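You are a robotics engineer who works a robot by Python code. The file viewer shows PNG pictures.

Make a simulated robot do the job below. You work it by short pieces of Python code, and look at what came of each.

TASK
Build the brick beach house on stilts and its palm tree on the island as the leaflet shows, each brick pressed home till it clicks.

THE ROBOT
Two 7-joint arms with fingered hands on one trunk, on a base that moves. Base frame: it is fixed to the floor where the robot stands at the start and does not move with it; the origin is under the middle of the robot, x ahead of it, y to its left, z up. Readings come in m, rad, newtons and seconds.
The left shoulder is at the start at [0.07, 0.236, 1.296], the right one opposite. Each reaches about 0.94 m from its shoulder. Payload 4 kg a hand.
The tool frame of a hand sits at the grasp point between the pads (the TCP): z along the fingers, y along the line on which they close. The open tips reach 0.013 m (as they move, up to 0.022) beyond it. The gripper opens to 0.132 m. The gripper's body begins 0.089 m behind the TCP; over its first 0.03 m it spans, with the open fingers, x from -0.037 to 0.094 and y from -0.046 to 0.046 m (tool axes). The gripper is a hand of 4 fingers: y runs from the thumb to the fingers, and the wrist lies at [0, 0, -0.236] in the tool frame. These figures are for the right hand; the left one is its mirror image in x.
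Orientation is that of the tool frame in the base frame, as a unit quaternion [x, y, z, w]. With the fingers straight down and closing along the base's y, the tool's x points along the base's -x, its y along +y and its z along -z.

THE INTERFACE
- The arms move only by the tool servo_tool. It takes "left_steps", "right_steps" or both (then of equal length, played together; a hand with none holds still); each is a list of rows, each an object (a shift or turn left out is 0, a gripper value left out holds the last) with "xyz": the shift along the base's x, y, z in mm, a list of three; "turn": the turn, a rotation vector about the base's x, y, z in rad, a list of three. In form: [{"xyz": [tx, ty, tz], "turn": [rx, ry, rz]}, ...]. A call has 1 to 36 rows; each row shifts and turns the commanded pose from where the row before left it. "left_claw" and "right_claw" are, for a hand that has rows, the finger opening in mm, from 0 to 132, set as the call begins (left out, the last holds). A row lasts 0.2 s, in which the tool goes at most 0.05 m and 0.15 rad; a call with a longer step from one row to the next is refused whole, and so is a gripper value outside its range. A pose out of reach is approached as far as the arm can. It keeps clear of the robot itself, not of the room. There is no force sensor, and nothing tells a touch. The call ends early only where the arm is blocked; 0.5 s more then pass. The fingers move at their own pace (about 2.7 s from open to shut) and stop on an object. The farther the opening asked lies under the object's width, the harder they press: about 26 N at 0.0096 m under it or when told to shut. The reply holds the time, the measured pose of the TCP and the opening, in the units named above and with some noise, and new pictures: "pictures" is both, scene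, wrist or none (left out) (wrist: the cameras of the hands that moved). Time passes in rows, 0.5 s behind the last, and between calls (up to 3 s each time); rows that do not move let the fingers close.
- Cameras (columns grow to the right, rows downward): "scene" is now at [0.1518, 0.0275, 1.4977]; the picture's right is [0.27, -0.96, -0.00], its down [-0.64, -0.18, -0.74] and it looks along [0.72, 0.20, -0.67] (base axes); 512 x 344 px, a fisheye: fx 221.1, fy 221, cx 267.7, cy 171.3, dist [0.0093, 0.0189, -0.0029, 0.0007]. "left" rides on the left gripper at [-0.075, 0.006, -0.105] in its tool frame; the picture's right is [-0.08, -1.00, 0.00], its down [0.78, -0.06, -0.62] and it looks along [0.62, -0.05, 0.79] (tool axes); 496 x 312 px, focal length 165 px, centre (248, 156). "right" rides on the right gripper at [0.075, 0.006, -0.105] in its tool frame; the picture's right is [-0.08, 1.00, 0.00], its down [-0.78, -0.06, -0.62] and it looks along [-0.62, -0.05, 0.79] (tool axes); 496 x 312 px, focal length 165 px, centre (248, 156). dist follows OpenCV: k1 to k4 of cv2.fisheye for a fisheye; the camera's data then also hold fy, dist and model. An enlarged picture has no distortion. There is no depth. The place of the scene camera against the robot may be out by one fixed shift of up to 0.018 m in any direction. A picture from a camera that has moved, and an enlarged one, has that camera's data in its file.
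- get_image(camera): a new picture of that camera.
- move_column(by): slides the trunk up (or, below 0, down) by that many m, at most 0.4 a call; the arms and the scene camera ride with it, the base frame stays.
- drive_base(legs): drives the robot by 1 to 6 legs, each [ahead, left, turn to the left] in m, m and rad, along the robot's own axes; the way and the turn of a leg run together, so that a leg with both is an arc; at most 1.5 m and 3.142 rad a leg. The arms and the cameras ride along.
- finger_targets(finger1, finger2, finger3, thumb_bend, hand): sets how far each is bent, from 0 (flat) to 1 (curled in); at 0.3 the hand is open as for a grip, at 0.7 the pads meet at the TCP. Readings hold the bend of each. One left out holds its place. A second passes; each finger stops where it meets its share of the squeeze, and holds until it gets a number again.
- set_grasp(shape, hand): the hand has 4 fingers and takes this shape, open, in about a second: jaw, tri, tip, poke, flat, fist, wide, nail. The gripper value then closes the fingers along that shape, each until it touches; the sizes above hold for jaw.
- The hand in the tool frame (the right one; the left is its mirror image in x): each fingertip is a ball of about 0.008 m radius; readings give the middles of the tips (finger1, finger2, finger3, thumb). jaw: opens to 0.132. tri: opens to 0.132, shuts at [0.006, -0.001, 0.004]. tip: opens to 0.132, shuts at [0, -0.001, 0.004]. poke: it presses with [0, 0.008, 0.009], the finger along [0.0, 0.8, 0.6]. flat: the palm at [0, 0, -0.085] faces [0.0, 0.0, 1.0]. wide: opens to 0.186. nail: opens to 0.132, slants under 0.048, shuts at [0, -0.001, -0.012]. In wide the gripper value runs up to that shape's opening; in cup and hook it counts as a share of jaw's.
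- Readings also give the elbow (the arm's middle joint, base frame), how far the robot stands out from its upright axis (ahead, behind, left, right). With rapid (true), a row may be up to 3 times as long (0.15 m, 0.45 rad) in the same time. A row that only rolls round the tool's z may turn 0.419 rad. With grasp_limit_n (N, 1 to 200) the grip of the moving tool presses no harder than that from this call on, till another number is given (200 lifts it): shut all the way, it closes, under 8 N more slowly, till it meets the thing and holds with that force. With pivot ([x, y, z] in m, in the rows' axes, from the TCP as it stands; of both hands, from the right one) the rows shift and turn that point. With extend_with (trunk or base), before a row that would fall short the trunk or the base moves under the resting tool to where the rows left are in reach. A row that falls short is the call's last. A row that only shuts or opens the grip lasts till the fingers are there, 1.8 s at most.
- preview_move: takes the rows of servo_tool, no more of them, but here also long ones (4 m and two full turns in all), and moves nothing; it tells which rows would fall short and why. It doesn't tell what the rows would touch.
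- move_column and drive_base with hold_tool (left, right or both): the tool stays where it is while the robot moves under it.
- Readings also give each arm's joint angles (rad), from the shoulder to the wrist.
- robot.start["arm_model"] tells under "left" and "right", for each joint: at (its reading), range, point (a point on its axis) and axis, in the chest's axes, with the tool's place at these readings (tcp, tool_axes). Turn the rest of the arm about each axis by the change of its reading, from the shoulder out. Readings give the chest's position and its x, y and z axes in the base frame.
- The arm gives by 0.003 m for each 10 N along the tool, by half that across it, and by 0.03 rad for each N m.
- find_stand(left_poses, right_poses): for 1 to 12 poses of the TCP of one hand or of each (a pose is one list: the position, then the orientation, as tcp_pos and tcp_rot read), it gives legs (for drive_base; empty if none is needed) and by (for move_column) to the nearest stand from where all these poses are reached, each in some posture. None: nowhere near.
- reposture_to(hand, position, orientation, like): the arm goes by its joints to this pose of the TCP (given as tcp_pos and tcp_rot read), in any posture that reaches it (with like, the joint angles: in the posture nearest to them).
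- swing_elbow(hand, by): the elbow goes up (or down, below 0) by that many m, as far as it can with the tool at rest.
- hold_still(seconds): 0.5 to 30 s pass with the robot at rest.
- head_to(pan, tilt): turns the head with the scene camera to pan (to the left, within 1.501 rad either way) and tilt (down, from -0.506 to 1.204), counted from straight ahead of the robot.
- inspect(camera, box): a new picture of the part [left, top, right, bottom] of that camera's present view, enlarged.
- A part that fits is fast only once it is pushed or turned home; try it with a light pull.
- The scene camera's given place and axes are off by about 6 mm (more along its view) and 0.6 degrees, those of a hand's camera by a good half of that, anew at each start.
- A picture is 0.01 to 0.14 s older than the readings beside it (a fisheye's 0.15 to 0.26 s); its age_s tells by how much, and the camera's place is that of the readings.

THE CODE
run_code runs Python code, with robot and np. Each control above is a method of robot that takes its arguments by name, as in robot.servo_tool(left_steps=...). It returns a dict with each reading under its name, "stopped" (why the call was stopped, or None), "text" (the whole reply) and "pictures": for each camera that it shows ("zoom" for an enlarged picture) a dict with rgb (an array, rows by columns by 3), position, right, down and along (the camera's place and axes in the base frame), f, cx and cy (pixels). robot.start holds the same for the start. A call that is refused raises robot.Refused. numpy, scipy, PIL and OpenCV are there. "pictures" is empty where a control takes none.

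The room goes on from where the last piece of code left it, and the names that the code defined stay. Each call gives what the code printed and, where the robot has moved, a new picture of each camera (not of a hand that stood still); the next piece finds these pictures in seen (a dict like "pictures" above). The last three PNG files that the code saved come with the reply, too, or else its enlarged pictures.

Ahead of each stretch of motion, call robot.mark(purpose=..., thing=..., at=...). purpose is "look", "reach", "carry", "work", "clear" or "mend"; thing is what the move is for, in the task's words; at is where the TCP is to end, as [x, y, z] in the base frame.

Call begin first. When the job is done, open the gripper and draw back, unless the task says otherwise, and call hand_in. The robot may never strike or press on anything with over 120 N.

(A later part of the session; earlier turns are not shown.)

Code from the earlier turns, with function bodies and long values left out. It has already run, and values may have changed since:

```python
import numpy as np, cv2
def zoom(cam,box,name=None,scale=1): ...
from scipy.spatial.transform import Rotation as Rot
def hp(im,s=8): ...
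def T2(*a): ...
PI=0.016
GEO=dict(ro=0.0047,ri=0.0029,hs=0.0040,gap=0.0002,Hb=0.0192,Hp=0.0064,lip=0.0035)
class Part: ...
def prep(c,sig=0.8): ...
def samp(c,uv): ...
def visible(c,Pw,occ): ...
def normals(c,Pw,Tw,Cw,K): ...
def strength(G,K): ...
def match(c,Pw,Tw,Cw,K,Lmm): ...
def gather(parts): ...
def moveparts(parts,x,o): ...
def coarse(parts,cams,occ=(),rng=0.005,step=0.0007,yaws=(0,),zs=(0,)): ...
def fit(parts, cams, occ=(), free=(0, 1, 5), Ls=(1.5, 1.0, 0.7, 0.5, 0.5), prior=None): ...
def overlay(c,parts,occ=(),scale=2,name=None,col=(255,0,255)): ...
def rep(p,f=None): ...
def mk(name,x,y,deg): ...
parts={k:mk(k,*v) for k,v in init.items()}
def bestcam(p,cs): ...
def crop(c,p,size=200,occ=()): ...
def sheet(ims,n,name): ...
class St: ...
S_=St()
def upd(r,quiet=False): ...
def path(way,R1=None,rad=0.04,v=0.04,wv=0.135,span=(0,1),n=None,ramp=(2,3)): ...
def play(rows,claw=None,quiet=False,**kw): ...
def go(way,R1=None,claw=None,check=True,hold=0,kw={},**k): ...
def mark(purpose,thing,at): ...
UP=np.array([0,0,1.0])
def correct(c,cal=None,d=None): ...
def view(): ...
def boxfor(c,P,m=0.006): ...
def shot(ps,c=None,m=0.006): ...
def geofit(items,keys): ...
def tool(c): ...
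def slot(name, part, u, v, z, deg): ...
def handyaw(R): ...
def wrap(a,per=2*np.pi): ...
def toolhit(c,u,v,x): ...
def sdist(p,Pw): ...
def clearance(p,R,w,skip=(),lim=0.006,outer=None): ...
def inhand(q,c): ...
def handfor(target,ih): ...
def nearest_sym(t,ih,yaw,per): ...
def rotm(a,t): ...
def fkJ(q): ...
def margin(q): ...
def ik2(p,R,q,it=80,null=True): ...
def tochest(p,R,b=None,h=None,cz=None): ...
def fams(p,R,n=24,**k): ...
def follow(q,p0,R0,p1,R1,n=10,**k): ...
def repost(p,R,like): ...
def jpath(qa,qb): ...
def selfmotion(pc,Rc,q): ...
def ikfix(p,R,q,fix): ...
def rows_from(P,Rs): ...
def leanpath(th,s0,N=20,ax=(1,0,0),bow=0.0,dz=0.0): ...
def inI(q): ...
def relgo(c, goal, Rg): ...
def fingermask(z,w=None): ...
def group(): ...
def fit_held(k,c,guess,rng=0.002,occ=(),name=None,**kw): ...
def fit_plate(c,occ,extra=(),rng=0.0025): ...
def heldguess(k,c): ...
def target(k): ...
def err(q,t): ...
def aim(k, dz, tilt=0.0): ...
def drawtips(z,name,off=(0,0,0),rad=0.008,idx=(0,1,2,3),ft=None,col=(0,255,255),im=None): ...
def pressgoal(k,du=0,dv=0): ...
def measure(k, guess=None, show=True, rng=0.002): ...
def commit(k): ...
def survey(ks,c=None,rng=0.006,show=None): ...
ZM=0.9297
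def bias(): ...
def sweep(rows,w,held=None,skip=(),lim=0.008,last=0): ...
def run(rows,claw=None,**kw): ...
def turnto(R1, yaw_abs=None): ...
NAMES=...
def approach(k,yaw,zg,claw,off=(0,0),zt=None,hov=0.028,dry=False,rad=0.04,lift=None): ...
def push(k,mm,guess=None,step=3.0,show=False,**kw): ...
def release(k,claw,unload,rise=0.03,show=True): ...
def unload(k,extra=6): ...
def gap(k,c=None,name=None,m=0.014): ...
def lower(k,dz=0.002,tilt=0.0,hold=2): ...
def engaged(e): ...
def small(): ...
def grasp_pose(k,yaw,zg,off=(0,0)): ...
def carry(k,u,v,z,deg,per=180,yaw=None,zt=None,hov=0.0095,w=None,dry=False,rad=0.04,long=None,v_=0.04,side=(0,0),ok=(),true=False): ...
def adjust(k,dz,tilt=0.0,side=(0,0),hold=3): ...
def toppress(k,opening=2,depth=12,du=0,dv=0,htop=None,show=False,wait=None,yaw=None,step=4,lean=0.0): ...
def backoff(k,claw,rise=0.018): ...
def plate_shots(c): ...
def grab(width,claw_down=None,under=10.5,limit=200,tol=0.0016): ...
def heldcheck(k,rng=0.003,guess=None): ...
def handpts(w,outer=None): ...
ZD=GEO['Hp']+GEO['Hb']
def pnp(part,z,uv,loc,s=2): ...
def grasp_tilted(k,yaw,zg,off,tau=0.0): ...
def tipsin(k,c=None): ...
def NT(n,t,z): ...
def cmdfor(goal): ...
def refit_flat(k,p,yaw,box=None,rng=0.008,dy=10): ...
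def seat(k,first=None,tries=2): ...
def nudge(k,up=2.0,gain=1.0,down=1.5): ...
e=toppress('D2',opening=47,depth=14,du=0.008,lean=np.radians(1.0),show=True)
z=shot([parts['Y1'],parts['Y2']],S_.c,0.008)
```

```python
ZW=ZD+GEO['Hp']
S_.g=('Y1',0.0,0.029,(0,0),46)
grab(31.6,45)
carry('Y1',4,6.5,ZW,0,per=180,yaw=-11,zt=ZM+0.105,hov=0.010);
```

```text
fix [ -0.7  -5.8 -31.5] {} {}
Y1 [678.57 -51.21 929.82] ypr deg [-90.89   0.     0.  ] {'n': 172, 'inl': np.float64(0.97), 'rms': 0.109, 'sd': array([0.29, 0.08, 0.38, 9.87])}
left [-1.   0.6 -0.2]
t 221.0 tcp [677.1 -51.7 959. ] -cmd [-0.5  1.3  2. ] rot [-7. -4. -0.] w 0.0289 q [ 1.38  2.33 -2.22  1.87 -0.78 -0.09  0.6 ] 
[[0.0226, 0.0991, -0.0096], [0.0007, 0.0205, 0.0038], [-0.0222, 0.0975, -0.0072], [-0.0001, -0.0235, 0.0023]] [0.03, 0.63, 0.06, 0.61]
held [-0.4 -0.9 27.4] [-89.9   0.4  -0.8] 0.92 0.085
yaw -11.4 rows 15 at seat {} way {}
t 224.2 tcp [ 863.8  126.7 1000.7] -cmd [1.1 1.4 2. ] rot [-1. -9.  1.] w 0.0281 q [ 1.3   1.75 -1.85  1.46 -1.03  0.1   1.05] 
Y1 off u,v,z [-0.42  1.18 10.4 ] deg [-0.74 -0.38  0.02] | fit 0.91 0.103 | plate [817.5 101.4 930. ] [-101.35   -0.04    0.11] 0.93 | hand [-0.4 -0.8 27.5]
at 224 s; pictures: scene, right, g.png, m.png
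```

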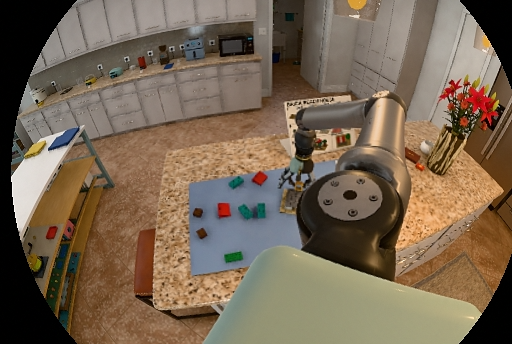

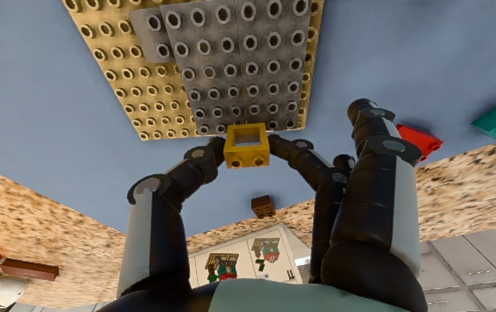

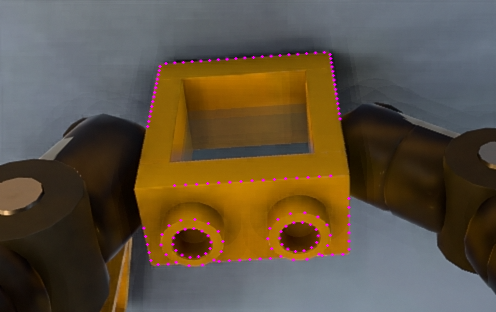

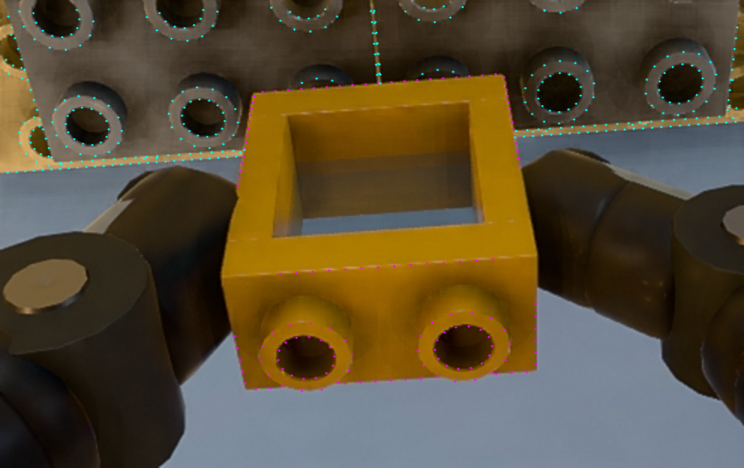

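```python
e=seat('Y1')
if engaged(e): e=push('Y1',9);gap('Y1')
small()
```

```text
t 226.3 tcp [862.4 126.5 991.4] -cmd [0.9 1.3 1.3] rot [-1. -9.  2.] w 0.0281 q [ 1.29  1.74 -1.87  1.45 -1.    0.1   1.06] 
Y1 off u,v,z [0.07 0.15 2.89] deg [ 0.78 -0.19 -0.13] | fit 0.93 0.109 | plate [817.2 102.3 929.9] [-101.36   -0.      0.07] 0.94 | hand [-0.7 -0.7 27.1]
t 227.0 tcp [862.2 125.4 987.7] -cmd [0.7 0.2 6.6] rot [-1. -9. -2.] w 0.0287 q [ 1.28  1.73 -1.88  1.44 -0.98  0.1   1.06] 
[[0.0233, 0.0776, 0.0036], [-0.0002, 0.0206, 0.0044], [-0.0235, 0.0786, 0.0041], [0.0001, -0.0222, 0.0032]] [0.26, 0.63, 0.25, 0.61]
Y1 off u,v,z [ 0.02 -0.17 -0.64] deg [-0.38  0.23  0.  ] | fit 0.88 0.087 | plate [817.5 102.4 929.9] [-101.23    0.01    0.08] 0.93 | hand [-0.3 -0.6 26.3]
Y1 gap -0.53 | with lean -0.80 [-0.36  0.27] corners [-0.67 -0.77 -0.82 -0.93] inl 0.91 n 120
at 227 s; pictures: scene, right, m.png
```

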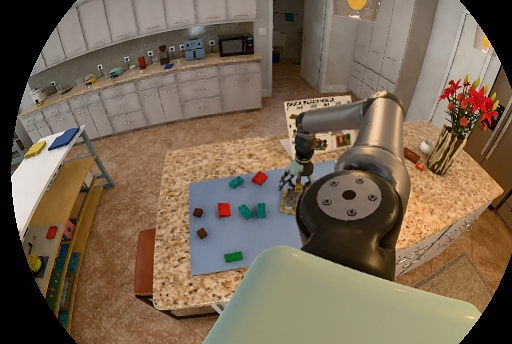

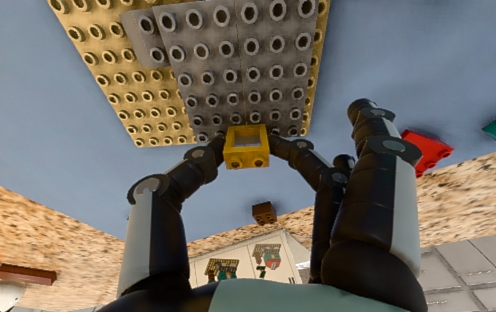

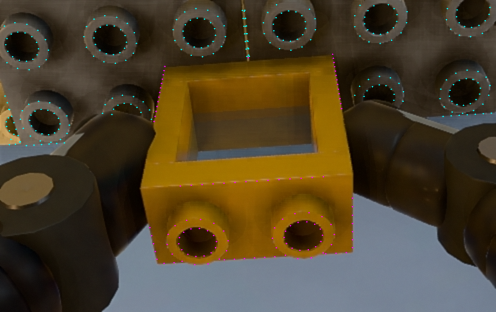

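```python
e=release('Y1',44,6,0.030,show=True);gap('Y1');gap('D1');gap('D2');
```

```text
t 230.2 tcp [ 862.3  126.5 1018.7] -cmd [0.8 1.3 1.6] rot [-1. -9. -0.] w 0.045 q [ 1.3   1.78 -1.79  1.48 -1.09  0.08  1.04] 
Y1 off u,v,z [-0.04 -0.34 -1.06] deg [-0.85  0.35  0.05] | fit 0.94 0.095 | plate [817.7 101.5 930.9] [-101.31   -0.07    0.02] 0.93 | hand [ 0.2 -0.6 57.2]
Y1 gap -0.76 | with lean -1.45 [-0.71  0.3 ] corners [-1.26 -1.46 -1.43 -1.63] inl 0.92 n 158
D1 gap -0.05 | with lean -0.08 [-0.07 -0.14] corners [ 0.03 -0.08 -0.08 -0.2 ] inl 0.86 n 663
D2 gap -0.00 | with lean -0.05 [-0.13  0.04] corners [ 0.04  0.07 -0.17 -0.14] inl 0.85 n 754
at 230 s; pictures: scene, right, m.png
```

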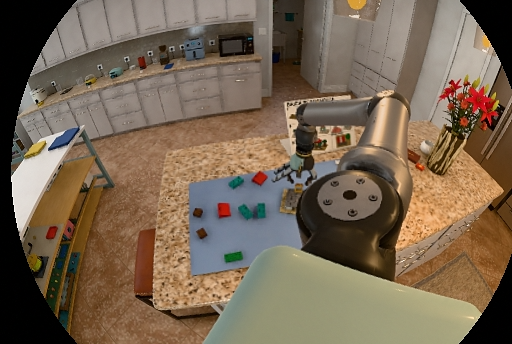

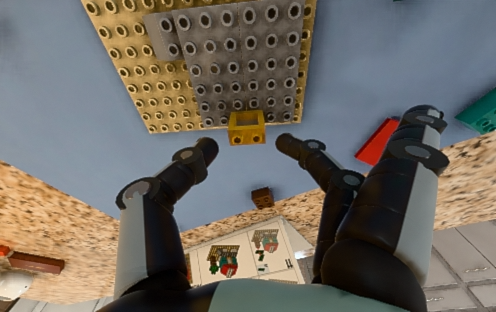

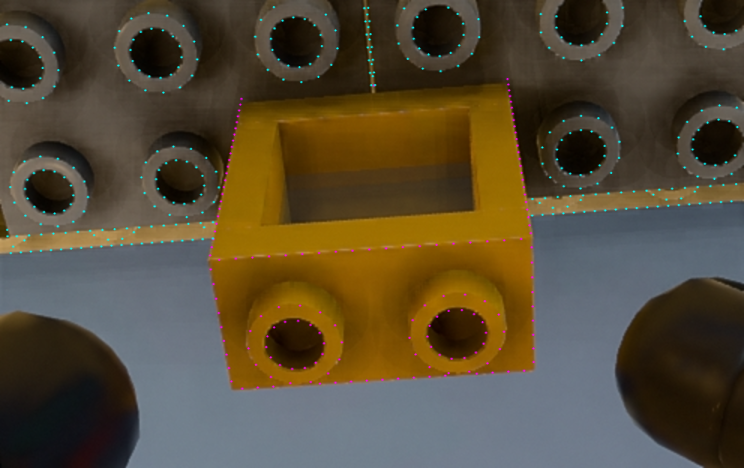

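```python
c=view();t=target('Y1');z=fingermask(shot([t],c,0.006));overlay(z,[t],[],name='l1.png')
zs=zoom('scene',[280,176,312,208],'l2.png',1.5)
```

```text
at 230 s; pictures: l1.png, l2.png
```

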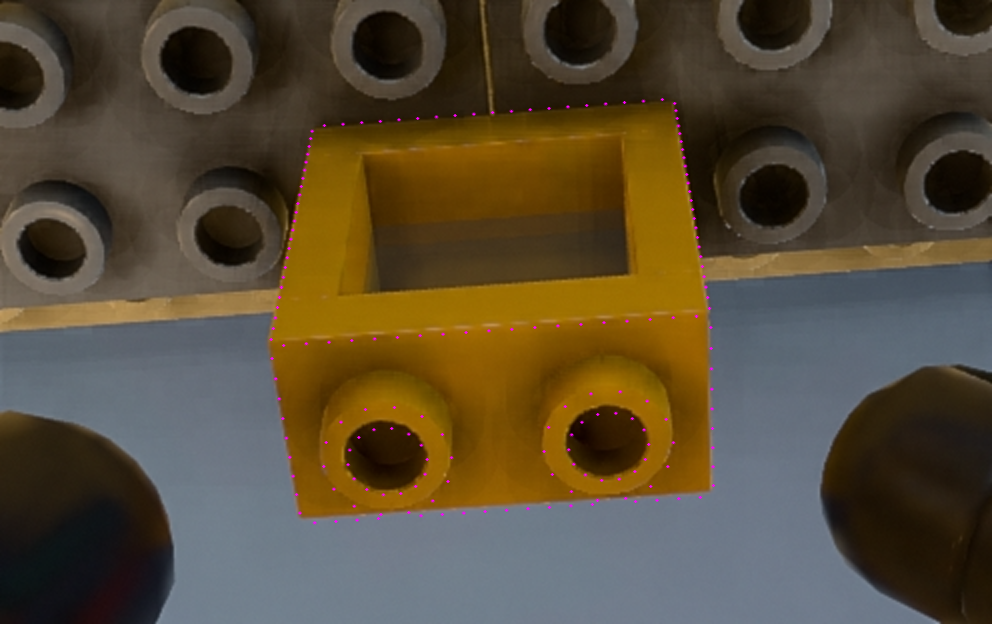

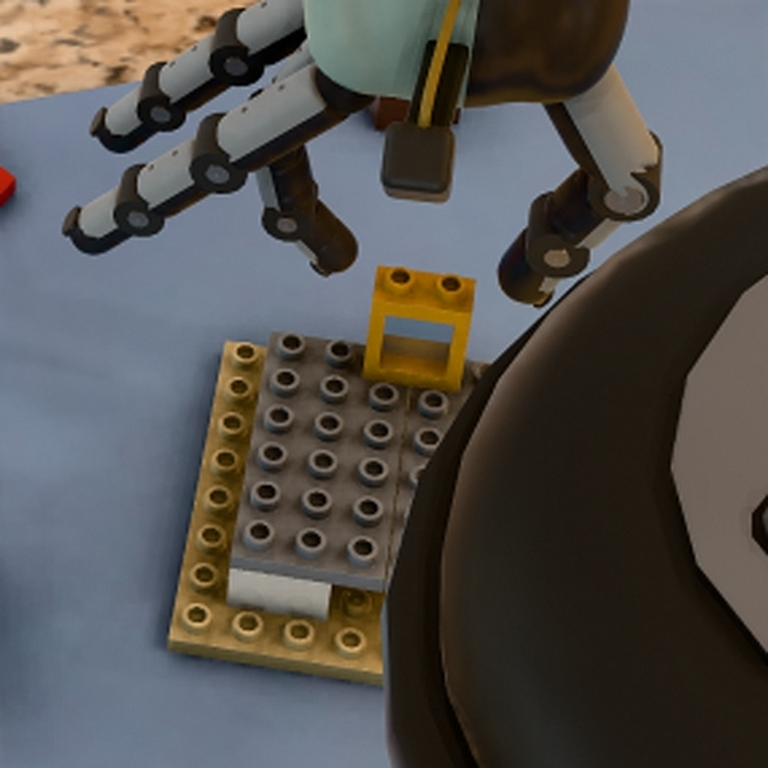

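```python
commit('Y1');parts['Y2'].p=np.array([0.716,-0.090,ZM])
approach('Y2',76,0.030,46,zt=ZM+0.10,hov=0.03)
grab(31.6,45)
carry('Y2',4,3.5,ZW,0,per=180,yaw=-11,zt=ZM+0.10,hov=0.010);
```

```text
yaw 75.8 rows 16 at grasp {} way {}
t 233.9 tcp [715.4 -90.2 989.3] -cmd [0.9 0.4 0.5] rot [ 1. -2. -3.] w 0.0462 q [ 1.11  2.24 -2.13  1.76 -0.62  0.12 -0.71] 
Y2 [715.67 -88.63 929.39] ypr deg [-14.23   0.     0.  ] {'n': 179, 'inl': np.float64(0.99), 'rms': 0.088, 'sd': array([0.11, 0.24, 0.44, 8.5 ])}
fix [  0.2  -0.2 -29.4] {} {}
Y2 [715.45 -89.29 928.89] ypr deg [-14.11   0.     0.  ] {'n': 172, 'inl': np.float64(0.95), 'rms': 0.086, 'sd': array([0.12, 0.26, 0.37, 9.63])}
left [-1.2 -0.3  1.5]
t 236.5 tcp [716.4 -90.5 960.3] -cmd [1.6 0.2 0.9] rot [ 3. -1. -7.] w 0.0297 q [ 1.19  2.19 -2.24  1.7  -0.58  0.11 -0.72] 
[[0.0231, 0.0918, -0.0031], [-0.0005, 0.0203, 0.0039], [-0.023, 0.0909, -0.0027], [-0.0005, -0.0217, 0.0018]] [0.12, 0.63, 0.13, 0.61]
held [-1.  -1.1 30.1] [-90.2  -0.6  -0.2] 0.96 0.092
yaw -11.2 rows 20 at seat {} way {}
t 240.7 tcp [ 815.5  136.6 1002.3] -cmd [0.6 1.9 0.8] rot [-5. -7. -2.] w 0.0296 q [ 1.3   1.83 -1.83  1.67 -1.04  0.01  1.15] 
Y2 off u,v,z [-0.23 -0.25 10.99] deg [ 0.23 -0.97  0.2 ] | fit 0.96 0.095 | plate [818.1 102.  929.3] [-101.32    0.03    0.04] 0.89 | hand [-0.5 -1.1 29.5]
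at 241 s; pictures: scene, right, l1.png, g.png, m.png
```

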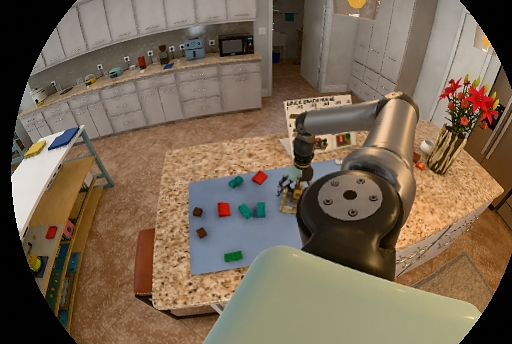

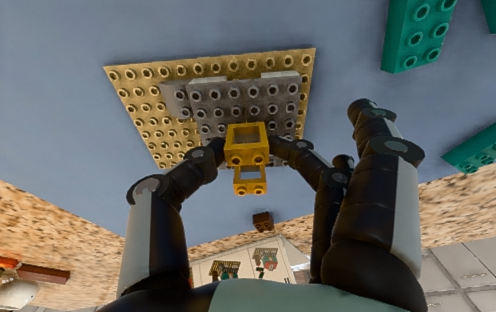

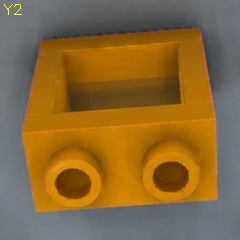

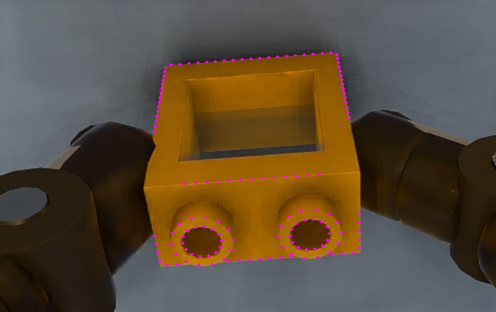

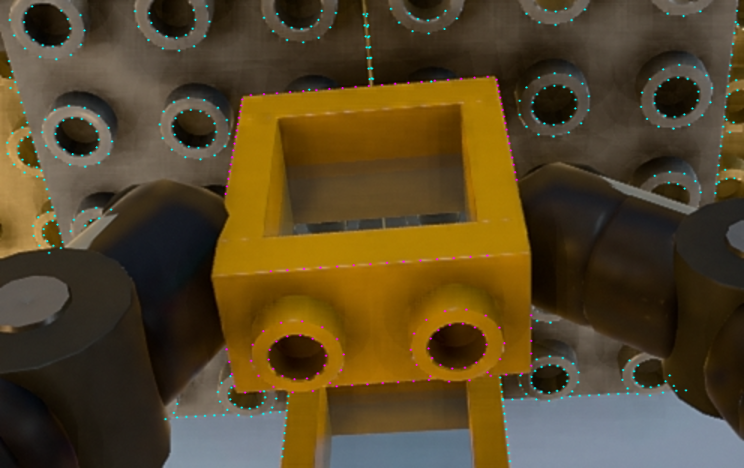

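```python
e=seat('Y2')
if engaged(e):
    e=push('Y2',10)
    e=release('Y2',44,7,0.030,show=False);gap('Y2');gap('Y1');gap('D1');gap('D2')
    t=target('Y2');z=fingermask(shot([t],S_.c,0.012));overlay(z,[t,parts['Y1']],[],name='m.png')
```

```text
t 242.1 tcp [816.  134.9 995.6] -cmd [0.9 0.5 3.3] rot [-3. -7.  2.] w 0.0296 q [ 1.29  1.82 -1.85  1.66 -1.01  0.01  1.15] 
Y2 off u,v,z [0.78 0.24 4.16] deg [ 0.88 -0.4   0.21] | fit 0.97 0.1 | plate [816.9 101.5 929.5] [-101.35   -0.1     0.07] 0.89 | hand [-1.  -0.9 29.4]
t 243.4 tcp [816.  134.9 995.7] -cmd [ 1.  -0.3  2.9] rot [-2. -5. -3.] w 0.0296 q [ 1.29  1.82 -1.85  1.66 -1.02  0.01  1.16] 
Y2 off u,v,z [ 0.95 -0.21  4.29] deg [ 0.05 -0.61 -0.19] | fit 0.96 0.103 | plate [817.1 100.9 930.9] [-101.36   -0.13    0.06] 0.89 | hand [-0.5 -1.  29.3]
t 244.6 tcp [814.9 135.9 994.1] -cmd [-0.5 -0.2  2.8] rot [-4. -5. -6.] w 0.0296 q [ 1.29  1.82 -1.85  1.66 -1.01  0.01  1.16] 
Y2 off u,v,z [-0.03  0.05  3.15] deg [ 0.43 -1.33 -0.21] | fit 0.98 0.109 | plate [817.1 102.2 929.7] [-101.37   -0.08    0.08] 0.88 | hand [-0.6 -1.4 29.2]
t 245.9 tcp [815.6 137.2 989.5] -cmd [0.2 1.1 8.2] rot [-5. -9. -6.] w 0.0308 q [ 1.28  1.8  -1.86  1.65 -0.99  0.01  1.16] 
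[[0.0232, 0.0777, 0.0043], [-0.0002, 0.0195, 0.0029], [-0.0227, 0.0781, 0.0043], [-0.0002, -0.0228, 0.0022]] [0.27, 0.64, 0.26, 0.61]
Y2 off u,v,z [-0.04  0.12 -0.06] deg [ 0.19 -0.   -0.3 ] | fit 0.95 0.111 | plate [816.7 102.4 930.3] [-101.3    -0.05    0.01] 0.91 | hand [-0.6 -1.3 27.9]
t 248.9 tcp [ 815.9  138.4 1020.6] -cmd [0.5 2.3 2.3] rot [-0. -5. -6.] w 0.044 q [ 1.29  1.85 -1.77  1.69 -1.09  0.01  1.16] 
Y2 off u,v,z [-0.13  0.09  0.24] deg [ 0.5   0.12 -0.2 ] | fit 0.97 0.074 | plate [816.8 102.7 930.8] [-101.3    -0.08    0.03] 0.87 | hand [-0.3 -2.4 57.3]
Y2 gap 0.05 | with lean 0.47 [ 0.45 -0.14] corners [0.37 0.5  0.45 0.57] inl 0.94 n 179
Y1 gap -0.53 | with lean -0.72 [-0.28  0.23] corners [-0.62 -0.7  -0.74 -0.82] inl 0.94 n 152
D1 gap -0.14 | with lean -0.15 [-0.01 -0.31] corners [-0.02 -0.27 -0.03 -0.29] inl 0.8 n 596
D2 gap -0.05 | with lean -0.08 [-0.03  0.29] corners [-0.18  0.07 -0.23  0.02] inl 0.71 n 648
at 249 s; pictures: scene, right, m.png
```

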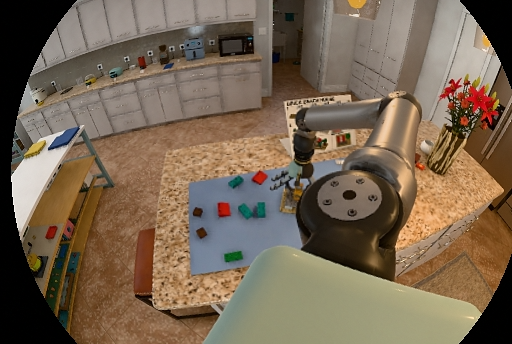

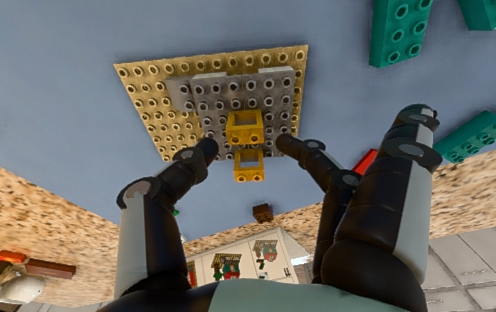

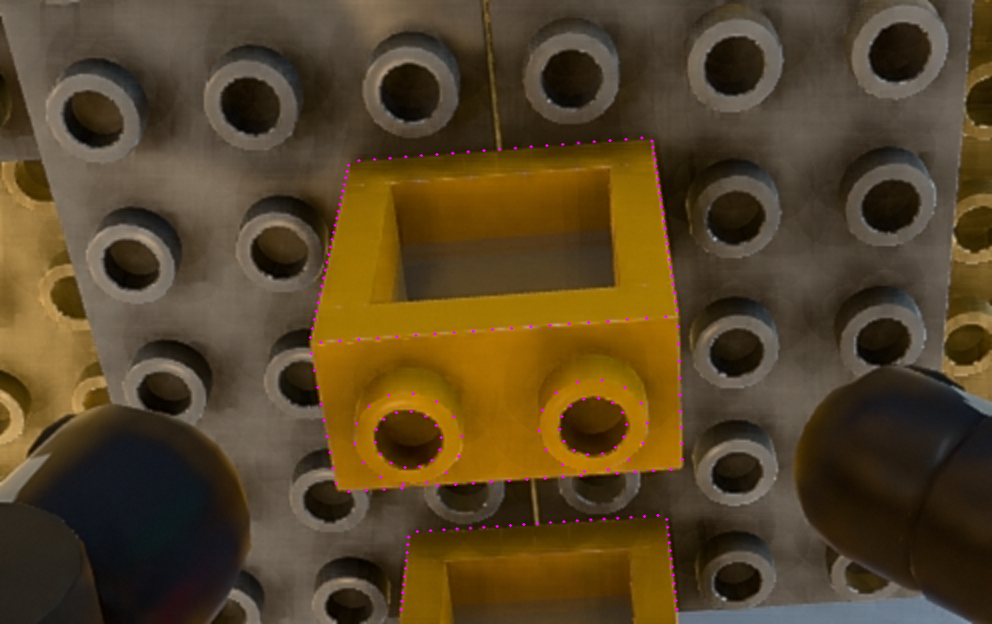

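```python
commit('Y2');S_.tau=np.radians(1.2)
approach('T3',93,0.0168,78,zt=ZM+0.105,hov=0.028)
grab(63.6,76)
tipsin('T3')
carry('T3',2,5,ZW,90,per=180,zt=ZM+0.09,hov=0.011,side=(-0.004,0));
```

```text
yaw -266.7 rows 18 at grasp {} way {}
t 252.9 tcp [774.9 281.6 974.3] -cmd [ 1.1 -1.3  1.3] rot [ 8.  3. -2.] w 0.077 q [ 1.15  1.52 -1.67  1.69 -1.05 -0.06 -0.36] 
T3 [778.77 282.65 929.12] ypr deg [3.31 0.   0.  ] {'n': 401, 'inl': np.float64(0.99), 'rms': 0.102, 'sd': array([0.05, 0.13, 0.22, 2.35])}
fix [  3.2  -0.7 -27.8] {} {}
T3 [777.65 282.68 930.48] ypr deg [3.33 0.   0.  ] {'n': 391, 'inl': np.float64(0.99), 'rms': 0.109, 'sd': array([0.05, 0.14, 0.19, 2.55])}
left [0.5 1.1 0.3]
t 255.6 tcp [778.8 282.2 947.1] -cmd [1.8 0.1 1.9] rot [ 7. -4.  2.] w 0.0577 q [ 1.1   1.47 -1.7   1.62 -0.99 -0.06 -0.38] 
[[0.0235, 0.0909, -0.0027], [0.0001, 0.0365, 0.0054], [-0.0228, 0.0916, -0.0035], [0.0, -0.0392, 0.003]] [0.13, 0.53, 0.13, 0.52]
held [ 0.  -1.8 16.5] [-90.3  -1.1   0.7] 0.98 0.084
finger, thumb in the part frame [[-38.1, -0.2, 11.8], [37.6, 0.4, 12.8]]
yaw 79.0 rows 12 at seat {'f2/W4': 6.0, 'f2/D1': -0.1, 'th/D1': 4.6} way {}
t 258.5 tcp [844.  165.8 991.9] -cmd [0.2 0.3 3.2] rot [ 2. -5.  5.] w 0.0591 q [ 1.23  1.7  -1.78  1.51 -1.03  0.08 -0.44] 
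T3 off u,v,z [-3.53 -1.13 13.29] deg [0.31 0.   0.39] | fit 0.96 0.085 | plate [818.7 102.2 930.2] [-101.31   -0.13    0.15] 0.87 | hand [ 0.3 -1.4 16.3]
at 258 s; pictures: scene, right, l1.png, g.png, m.png
```

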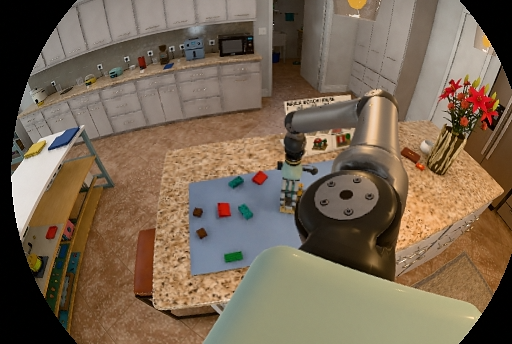

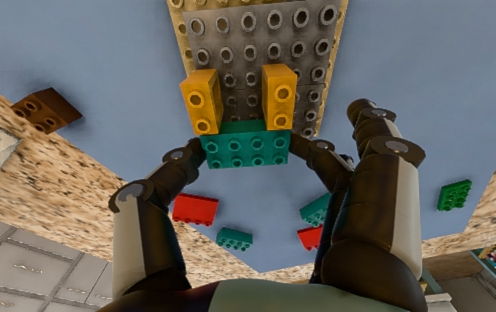

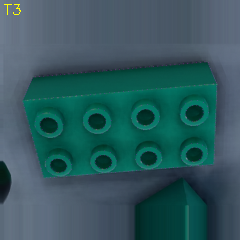

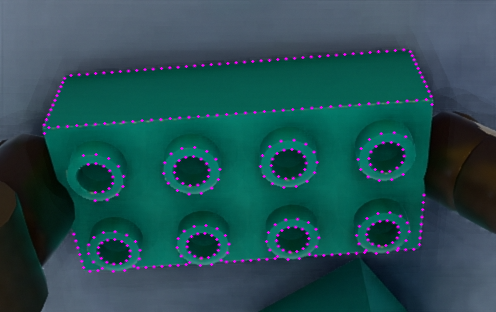

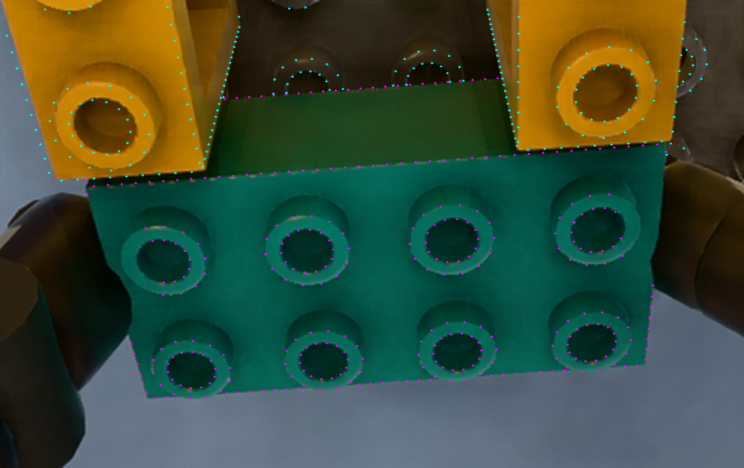

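```python
gap('Y1');gap('Y2')
e=seat('T3',(0.0072,0.0,(-0.0007,0)))
```

```text
Y1 gap -1.92 | with lean -0.48 [ 0.62 -0.14] corners [-0.61 -0.44 -0.53 -0.36] inl 0.98 n 185
Y2 gap -0.10 | with lean 0.12 [-0.15  0.06] corners [0.16 0.12 0.13 0.09] inl 0.97 n 212
t 260.2 tcp [844.7 163.4 984.8] -cmd [0.3 0.9 2.2] rot [ 2. -5.  1.] w 0.0698 q [ 1.22  1.69 -1.8   1.5  -1.    0.09 -0.43] 
T3 off u,v,z [-0.65 -1.54  6.24] deg [ 0.44 -0.07 -0.16] | fit 0.95 0.095 | plate [816.6 101.7 930.1] [-101.25   -0.18    0.  ] 0.88 | hand [ 0.4 -1.7 16.3]
t 262.1 tcp [845.1 162.4 981.6] -cmd [-0.6  0.9  3.4] rot [ 2. -3. -1.] w 0.0695 q [ 1.21  1.68 -1.8   1.49 -0.99  0.1  -0.43] 
T3 off u,v,z [-0.98 -0.48  3.99] deg [ 0.07 -0.35 -0.26] | fit 0.95 0.1 | plate [817.7 101.6 929.9] [-101.28   -0.22    0.07] 0.89 | hand [ 0.5 -1.4 15.8]
t 263.8 tcp [845.4 161.7 981.2] -cmd [-0.6  1.3  2.5] rot [ 2. -3. -4.] w 0.0588 q [ 1.21  1.68 -1.8   1.48 -0.98  0.1  -0.44] 
T3 off u,v,z [-0.1   0.07  3.29] deg [ 0.4   0.72 -0.13] | fit 0.95 0.101 | plate [819.2 101.9 930. ] [-101.25   -0.17    0.11] 0.89 | hand [ 0.  -1.1 15.8]
at 264 s; pictures: scene, right, m.png
```

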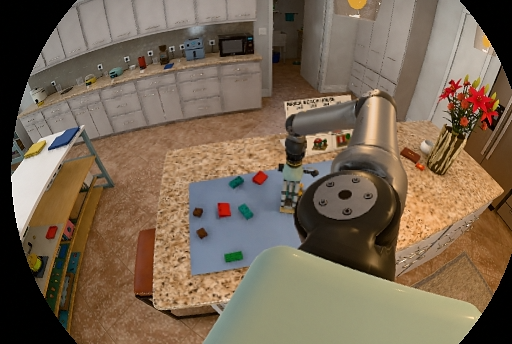

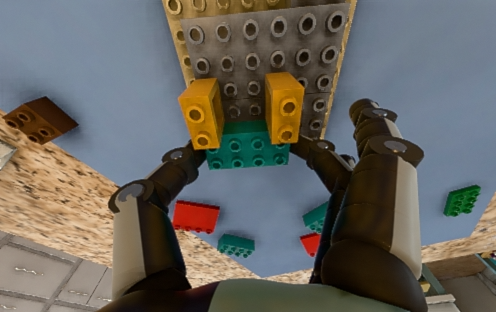

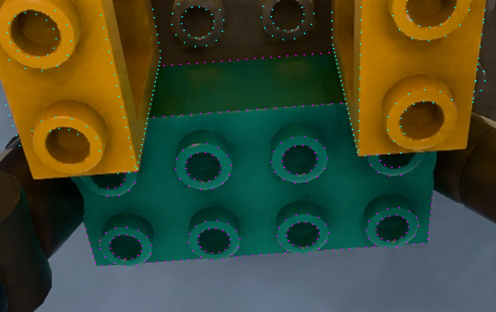

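```python
_gather=gather
def gather(ps):
    ps=list(ps)
    if len(ps)>3: ps=[p for p in ps if p.name[0]!='Y']
    return _gather(ps)
e=push('T3',12);tipsin('T3')
e=release('T3',74,10,0.027,show=True);gap('T3');
```

```text
t 265.1 tcp [845.8 163.  978.2] -cmd [-0.2  2.6 11.5] rot [ 5. -6. -9.] w 0.0571 q [ 1.2   1.67 -1.81  1.47 -0.96  0.1  -0.43] 
[[0.0226, 0.0775, 0.0028], [0.0001, 0.0348, 0.0044], [-0.0224, 0.0769, 0.0037], [0.0005, -0.0386, 0.0022]] [0.27, 0.54, 0.27, 0.52]
T3 off u,v,z [-0.18  0.04  0.94] deg [-0.62  0.05 -0.13] | fit 0.93 0.098 | plate [818.4 101.3 930.6] [-101.35   -0.16    0.08] 0.92 | hand [ 0.3 -1.6 13.9]
finger, thumb in the part frame [[-36.4, 0.0, 9.6], [37.0, -0.1, 11.7]]
t 268.1 tcp [ 846.1  162.1 1007.9] -cmd [0.1 1.7 4.2] rot [ 4. -4.  1.] w 0.0737 q [ 1.22  1.73 -1.73  1.53 -1.06  0.09 -0.45] 
T3 off u,v,z [-0.71  2.62  0.59] deg [-0.78 -0.37 -2.01] | fit 0.9 0.097 | plate [822.6 101.9 930.7] [-101.69   -0.16    0.07] 0.24 | hand [-1.  -8.8 43.6]
T3 gap 1.33 | with lean 1.18 [-2.47 -0.81] corners [ 2.79  2.33  0.03 -0.42] inl 0.35 n 304
at 268 s; pictures: scene, right, m.png
```

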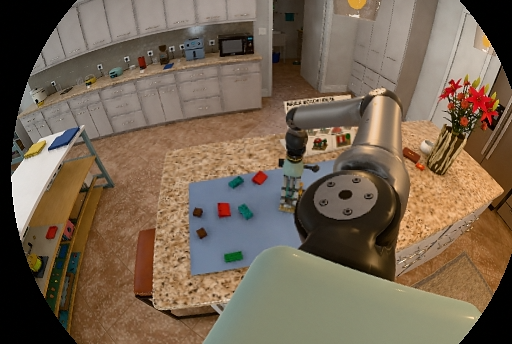

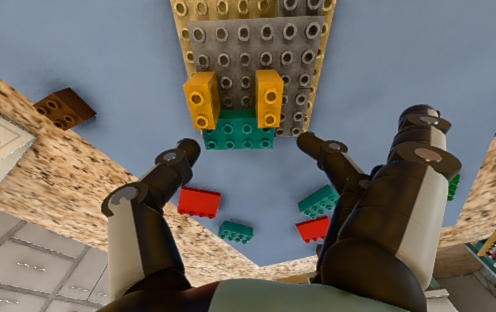

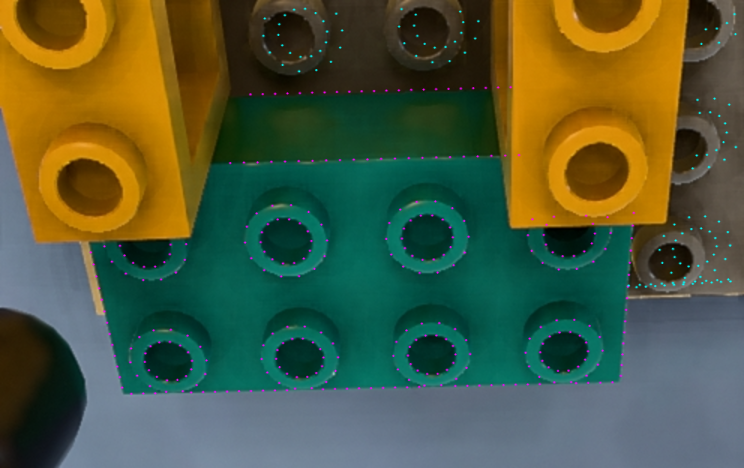

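```python
def fit_plate(c,occ,extra=(),rng=0.004):
    zp=fingermask(plate_shots(c));G=group();keep=[(g.p.copy(),g.R) for g in G]
    for rg,yw in ((rng,(0,)),(0.0078,np.radians(np.arange(-4,4.1,1)))):
        for g,(p,R) in zip(G,keep): g.p=p.copy();g.R=R
        coarse(G,[zp],occ,rng=rg,step=0.0007,yaws=yw)
        f=fit(G,[zp]+list(extra),occ,free=range(6),prior=[.004,.004,.002,.004,.004,.02],Ls=(1.5,1.0,0.7,0.5,0.4))
        if f['inl']>0.65: break
    return f,zp
measure('T3','seat');gap('T3');overlay(S_.zp,group(),[parts['T3']],name='m.png',scale=1);
```

```text
T3 off u,v,z [ 0.05 -0.11  0.9 ] deg [-0.76 -0.41 -0.01] | fit 0.93 0.097 | plate [823.3 103.2 930.3] [-103.72   -0.07    0.07] 0.9 | hand [-1.  -8.8 43.6]
T3 gap 1.09 | with lean 0.79 [-0.65 -0.43] corners [1.28 1.04 0.55 0.31] inl 0.93 n 302
at 268 s; pictures: m.png
```

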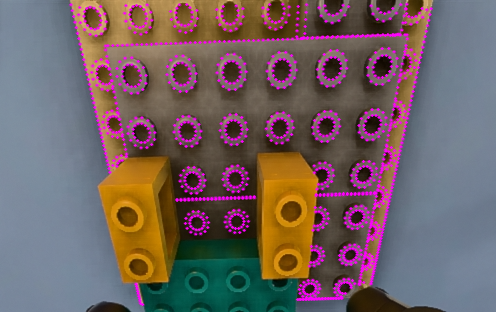

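```python
e=toppress('T3',opening=18,depth=13,du=-0.001,lean=np.radians(1.0),show=True);gap('T3');tipsin('T3');
```

```text
t 271.2 tcp [853.1 160.9 993.6] -cmd [-0.5 -0.3 14.9] rot [  0. -13.  -3.] w 0.0175 q [ 1.19  1.68 -1.75  1.45 -1.02  0.11 -0.41] 
[[0.0229, 0.1026, -0.013], [0.0, 0.0082, 0.0008], [-0.0228, 0.1029, -0.0128], [0.0, -0.0151, 0.0018]] [0.01, 0.71, 0.01, 0.65]
T3 off u,v,z [ 0.08 -0.23 -0.14] deg [-0.33 -0.24  0.16] | fit 0.9 0.108 | plate [822.5 102.8 930.8] [-103.71   -0.05   -0.01] 0.92 | hand [ 0.2 -1.1 31.4]
T3 gap -0.10 | with lean -0.20 [ 0.11 -0.14] corners [-0.23 -0.3  -0.1  -0.18] inl 0.82 n 125
finger, thumb in the part frame [[-9.2, 0.2, 30.6], [14.1, 0.0, 29.5]]
at 271 s; pictures: scene, right, left, m.png
```

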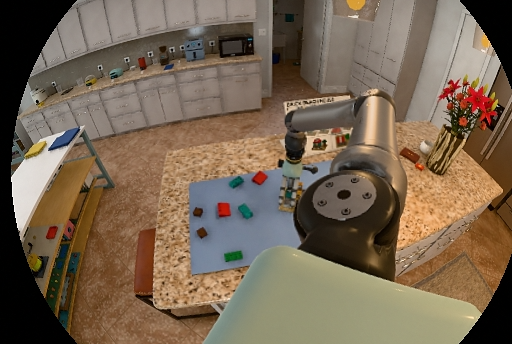

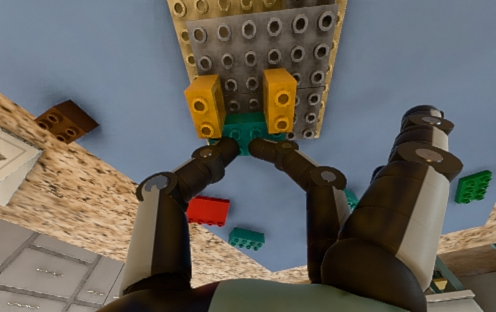

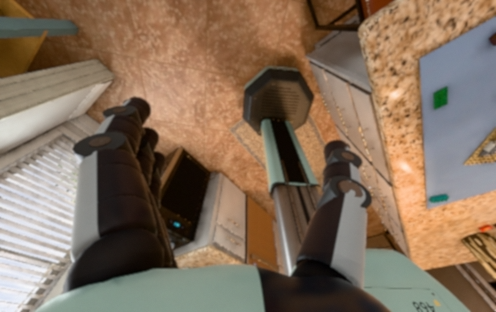

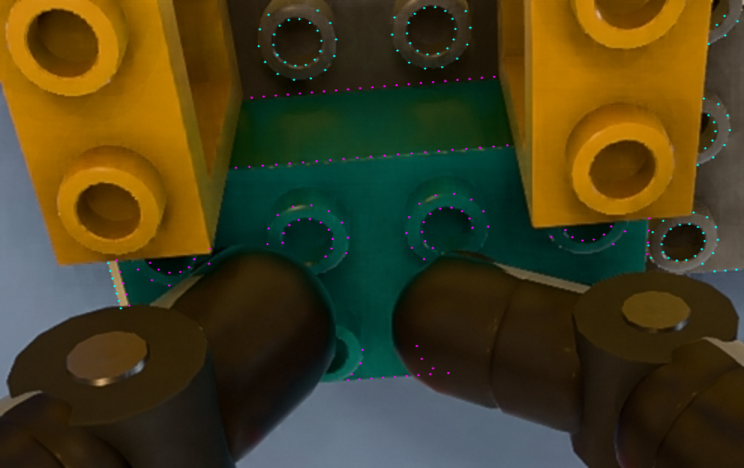

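```python
S_.depth=14;unload('T3',8);commit('T3')
approach('T4',86,0.0175,78,zt=ZM+0.115,hov=0.028,rad=0.03)
grab(63.6,76)
tipsin('T4')
carry('T4',6,5,ZW,90,per=180,zt=ZM+0.085,hov=0.011,side=(0.004,0));gap('Y1');gap('Y2');gap('T3');
```

```text
yaw 86.4 rows 15 at grasp {} way {}
t 276.1 tcp [ 701.6 -186.1  976.4] -cmd [-0.9  0.7  2.8] rot [ 1.  0. -3.] w 0.0776 q [ 1.36  2.36 -2.24  1.49 -0.79  0.22 -1.23] 
T4 [ 703.5  -185.3   929.73] ypr deg [-3.59  0.    0.  ] {'n': 404, 'inl': np.float64(0.97), 'rms': 0.099, 'sd': array([0.05, 0.12, 0.22, 2.35])}
fix [  1.1  -0.6 -29.4] {} {}
T4 [ 703.74 -186.71  929.97] ypr deg [-3.47  0.    0.  ] {'n': 391, 'inl': np.float64(0.96), 'rms': 0.111, 'sd': array([0.05, 0.13, 0.18, 2.65])}
left [ 1.5  0.3 -0.9]
t 278.8 tcp [ 703.4 -184.7  946.5] -cmd [-0.3  2.7  2.3] rot [ 1.  2. -4.] w 0.0572 q [ 1.44  2.32 -2.33  1.43 -0.74  0.21 -1.23] 
[[0.0226, 0.0913, -0.0025], [0.0007, 0.0356, 0.0055], [-0.0226, 0.0913, -0.0024], [0.0, -0.0395, 0.0024]] [0.13, 0.53, 0.13, 0.52]
held [ 1.4 -1.6 15.8] [-90.   -1.3   0.4] 0.96 0.097
finger, thumb in the part frame [[-36.9, 0.8, 11.1], [38.2, 1.5, 12.5]]
yaw 76.3 rows 16 at seat {'f2/W1': 5.3, 'f2/D2': -0.9, 'th/D2': 3.7} way {}
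t 282.7 tcp [836.8  97.4 989.1] -cmd [1.1 1.8 1. ] rot [ 3. -5.  1.] w 0.0575 q [ 1.35  1.84 -1.94  1.52 -1.    0.1  -0.52] 
T4 off u,v,z [ 7.55 -3.58 11.11] deg [-0.18  0.72 -5.33] | fit 0.96 0.098 | plate [825.3 104.7 929.6] [-98.09  -0.04   0.  ] 0.51 | hand [ 1.6 -1.6 15.8]
Y1 gap -3.51 | with lean -3.40 [ 0.06 -0.  ] corners [-3.41 -3.4  -3.41 -3.39] inl 0.18 n 173
Y2 gap 0.00 | with lean -0.12 [-0.7  -0.39] corners [-0.13 -0.33  0.09 -0.11] inl 0.24 n 197
T3 gap 0.13 | with lean 0.15 [ 0.13 -0.  ] corners [0.08 0.08 0.23 0.22] inl 0.54 n 209
at 283 s; pictures: scene, right, left, l1.png, g.png, m.png
```

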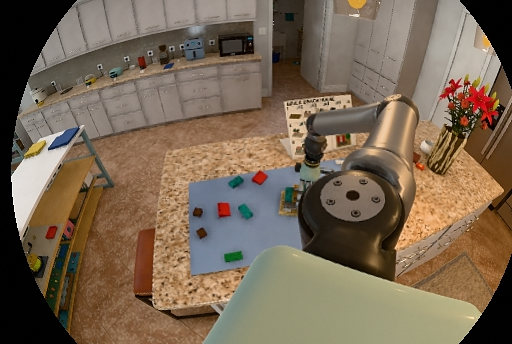

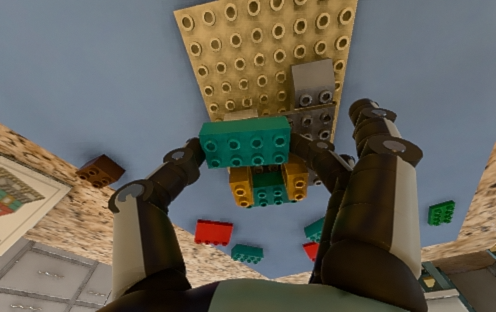

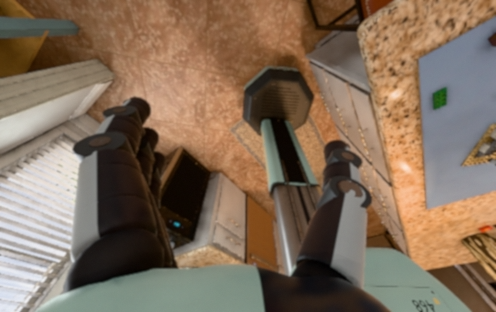

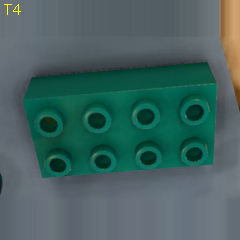

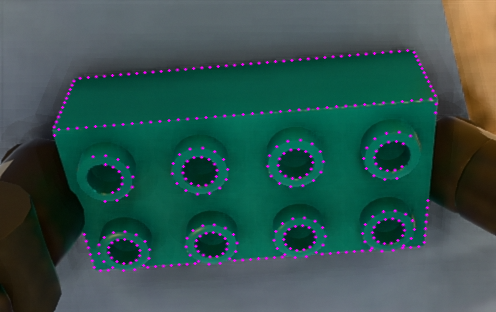

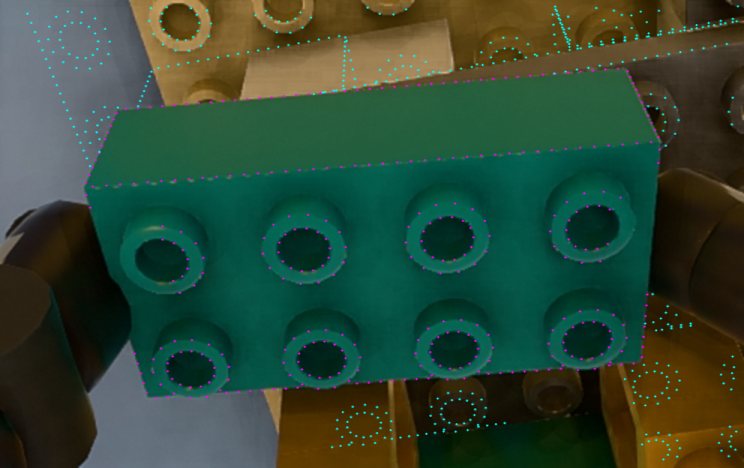

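```python
def fit_plate(c,occ,extra=(),rng=0.004):
    zp=fingermask(plate_shots(c));G=group();keep=[(g.p.copy(),g.R) for g in G];best=None
    def reset():
        for g,(p,R) in zip(G,keep): g.p=p.copy();g.R=R
    def go_(): return fit(G,[zp]+list(extra),occ,free=range(6),prior=[.004,.004,.002,.004,.004,.02],Ls=(1.5,1.0,0.7,0.5,0.4))
    coarse(G,[zp],occ,rng=rng,step=0.0007);f=go_()
    if f['inl']>0.75: return f,zp
    reset();coarse(G,[zp],occ,rng=0.008,step=0.001,yaws=np.radians(np.arange(-7,7.1,1)));go_();keep=[(g.p.copy(),g.R) for g in G]
    for du in (-1,0,1):
        for dv in (-1,0,1):
            reset();moveparts(G,np.r_[G[0].R.apply([du*PI,dv*PI,0]),0,0,0],G[0].p.copy());f=go_()
            if best is None or f['inl']>best[0]['inl']: best=(f,[(g.p.copy(),g.R) for g in G])
    keep=best[1];reset();return best[0],zp
measure('T4');gap('Y1');gap('Y2');gap('T3');
```

```text
T4 off u,v,z [ 7.62 12.44 11.1 ] deg [-0.18  0.74 -5.36] | fit 0.96 0.101 | plate [809.4 106.9 929.6] [-98.07  -0.09  -0.  ] 0.82 | hand [ 1.7 -1.6 15.8]
Y1 gap -0.03 | with lean 0.12 [0.79 0.08] corners [ 0.03  0.25 -0.02  0.2 ] inl 0.76 n 206
Y2 gap 0.03 | with lean 0.01 [-0.07 -0.05] corners [ 0.   -0.02  0.03  0.01] inl 0.85 n 183
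T3 gap 0.10 | with lean 0.11 [ 0.2 -0. ] corners [-0.   -0.    0.21  0.21] inl 0.82 n 203
at 283 s; pictures: m.png
```

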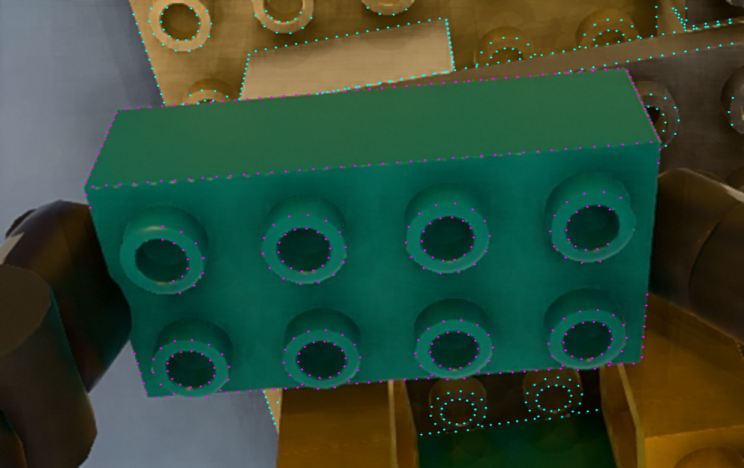

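```python
e=seat('T4',(0.0078,0.0,(0.001,0)))
```

```text
t 284.4 tcp [823.3 104.8 986.6] -cmd [-0.9  1.   1.8] rot [ 3. -1. -4.] w 0.0575 q [ 1.33  1.84 -1.93  1.57 -0.99  0.08 -0.56] 
T4 off u,v,z [ 2.18 -1.06  8.96] deg [-0.4   0.45 -0.34] | fit 0.97 0.088 | plate [810.4 108.4 929.8] [-98.06  -0.08   0.02] 0.8 | hand [ 1.7 -1.6 15.7]
t 285.9 tcp [825.5 106.9 981.5] -cmd [-0.   1.2  3.8] rot [ 3. -1. -4.] w 0.0575 q [ 1.32  1.82 -1.94  1.56 -0.96  0.09 -0.56] 
T4 off u,v,z [-0.3  -0.15  3.17] deg [-0.39  0.17  0.17] | fit 0.96 0.098 | plate [810.5 107.9 931. ] [-98.07  -0.    -0.  ] 0.83 | hand [ 1.8 -1.6 15.4]
at 286 s; pictures: scene, right, m.png
```

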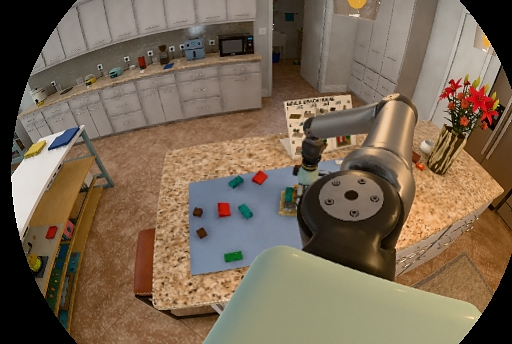

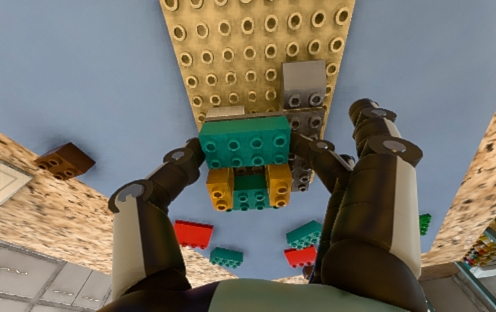

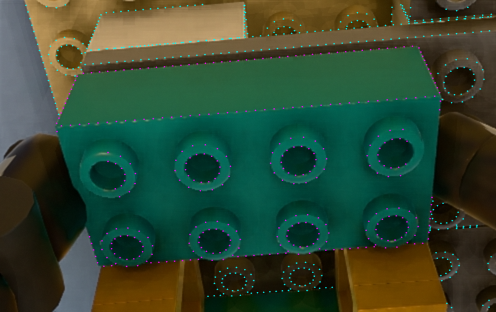

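```python
def unload(k,extra=8):
    h=S_.depth+extra;mark('clear',NAMES[k[0]],S_.p+UP*h*1e-3);play([dict(xyz=[0,0,h])],quiet=True)
e=push('T4',7)
e=release('T4',74,6,0.027,show=False)
assert engaged(e)
e=toppress('T4',opening=0,depth=15,du=0.001,show=True);gap('T4');tipsin('T4');
```

```text
t 286.7 tcp [826.7 107.4 978.8] -cmd [1.2 1.7 8.1] rot [ 6. -4. -3.] w 0.0578 q [ 1.32  1.81 -1.95  1.55 -0.96  0.09 -0.56] 
[[0.0232, 0.0785, 0.004], [0.0007, 0.0356, 0.0055], [-0.023, 0.0797, 0.004], [-0.0003, -0.0394, 0.0027]] [0.26, 0.53, 0.26, 0.52]
T4 off u,v,z [-0.31 -0.16  2.82] deg [-0.48 -0.41  0.16] | fit 0.95 0.1 | plate [809.4 107.3 930.4] [-98.11   0.1    0.01] 0.82 | hand [ 2.  -1.3 14.2]
t 289.4 tcp [ 826.   105.5 1007.1] -cmd [ 0.5 -0.2  3.4] rot [ 2.  1. -0.] w 0.0751 q [ 1.37  1.86 -1.89  1.58 -1.07  0.07 -0.59] 
T4 off u,v,z [-0.34 -0.22  2.69] deg [-0.61 -0.47  0.21] | fit 0.94 0.1 | plate [810.4 107.9 931.1] [-98.06   0.01  -0.06] 0.82 | hand [ 1.  -1.5 40.8]
t 292.9 tcp [826.1 105.7 992.1] -cmd [ 1.2  2.  14.2] rot [  4. -30.   0.] w 0.0305 q [ 1.36  1.86 -1.94  1.61 -0.97  0.02 -0.56] 
[[0.0235, 0.0939, -0.0059], [0.0001, 0.0144, 0.0019], [-0.0231, 0.0949, -0.006], [-0.0004, -0.0245, 0.0017]] [0.09, 0.67, 0.09, 0.59]
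T4 off u,v,z [-0.36 -0.21 -0.34] deg [-0.37  0.07 -0.02] | fit 0.86 0.108 | plate [809.7 107.8 931.5] [-98.16  -0.    -0.06] 0.8 | hand [ 0.7  1.  29.9]
T4 gap -0.01 | with lean 0.04 [0.1  0.09] corners [-0.04  0.01  0.07  0.12] inl 0.81 n 281
finger, thumb in the part frame [[-14.5, 0.5, 27.4], [24.4, 1.0, 29.1]]
at 293 s; pictures: scene, right, left, m.png
```

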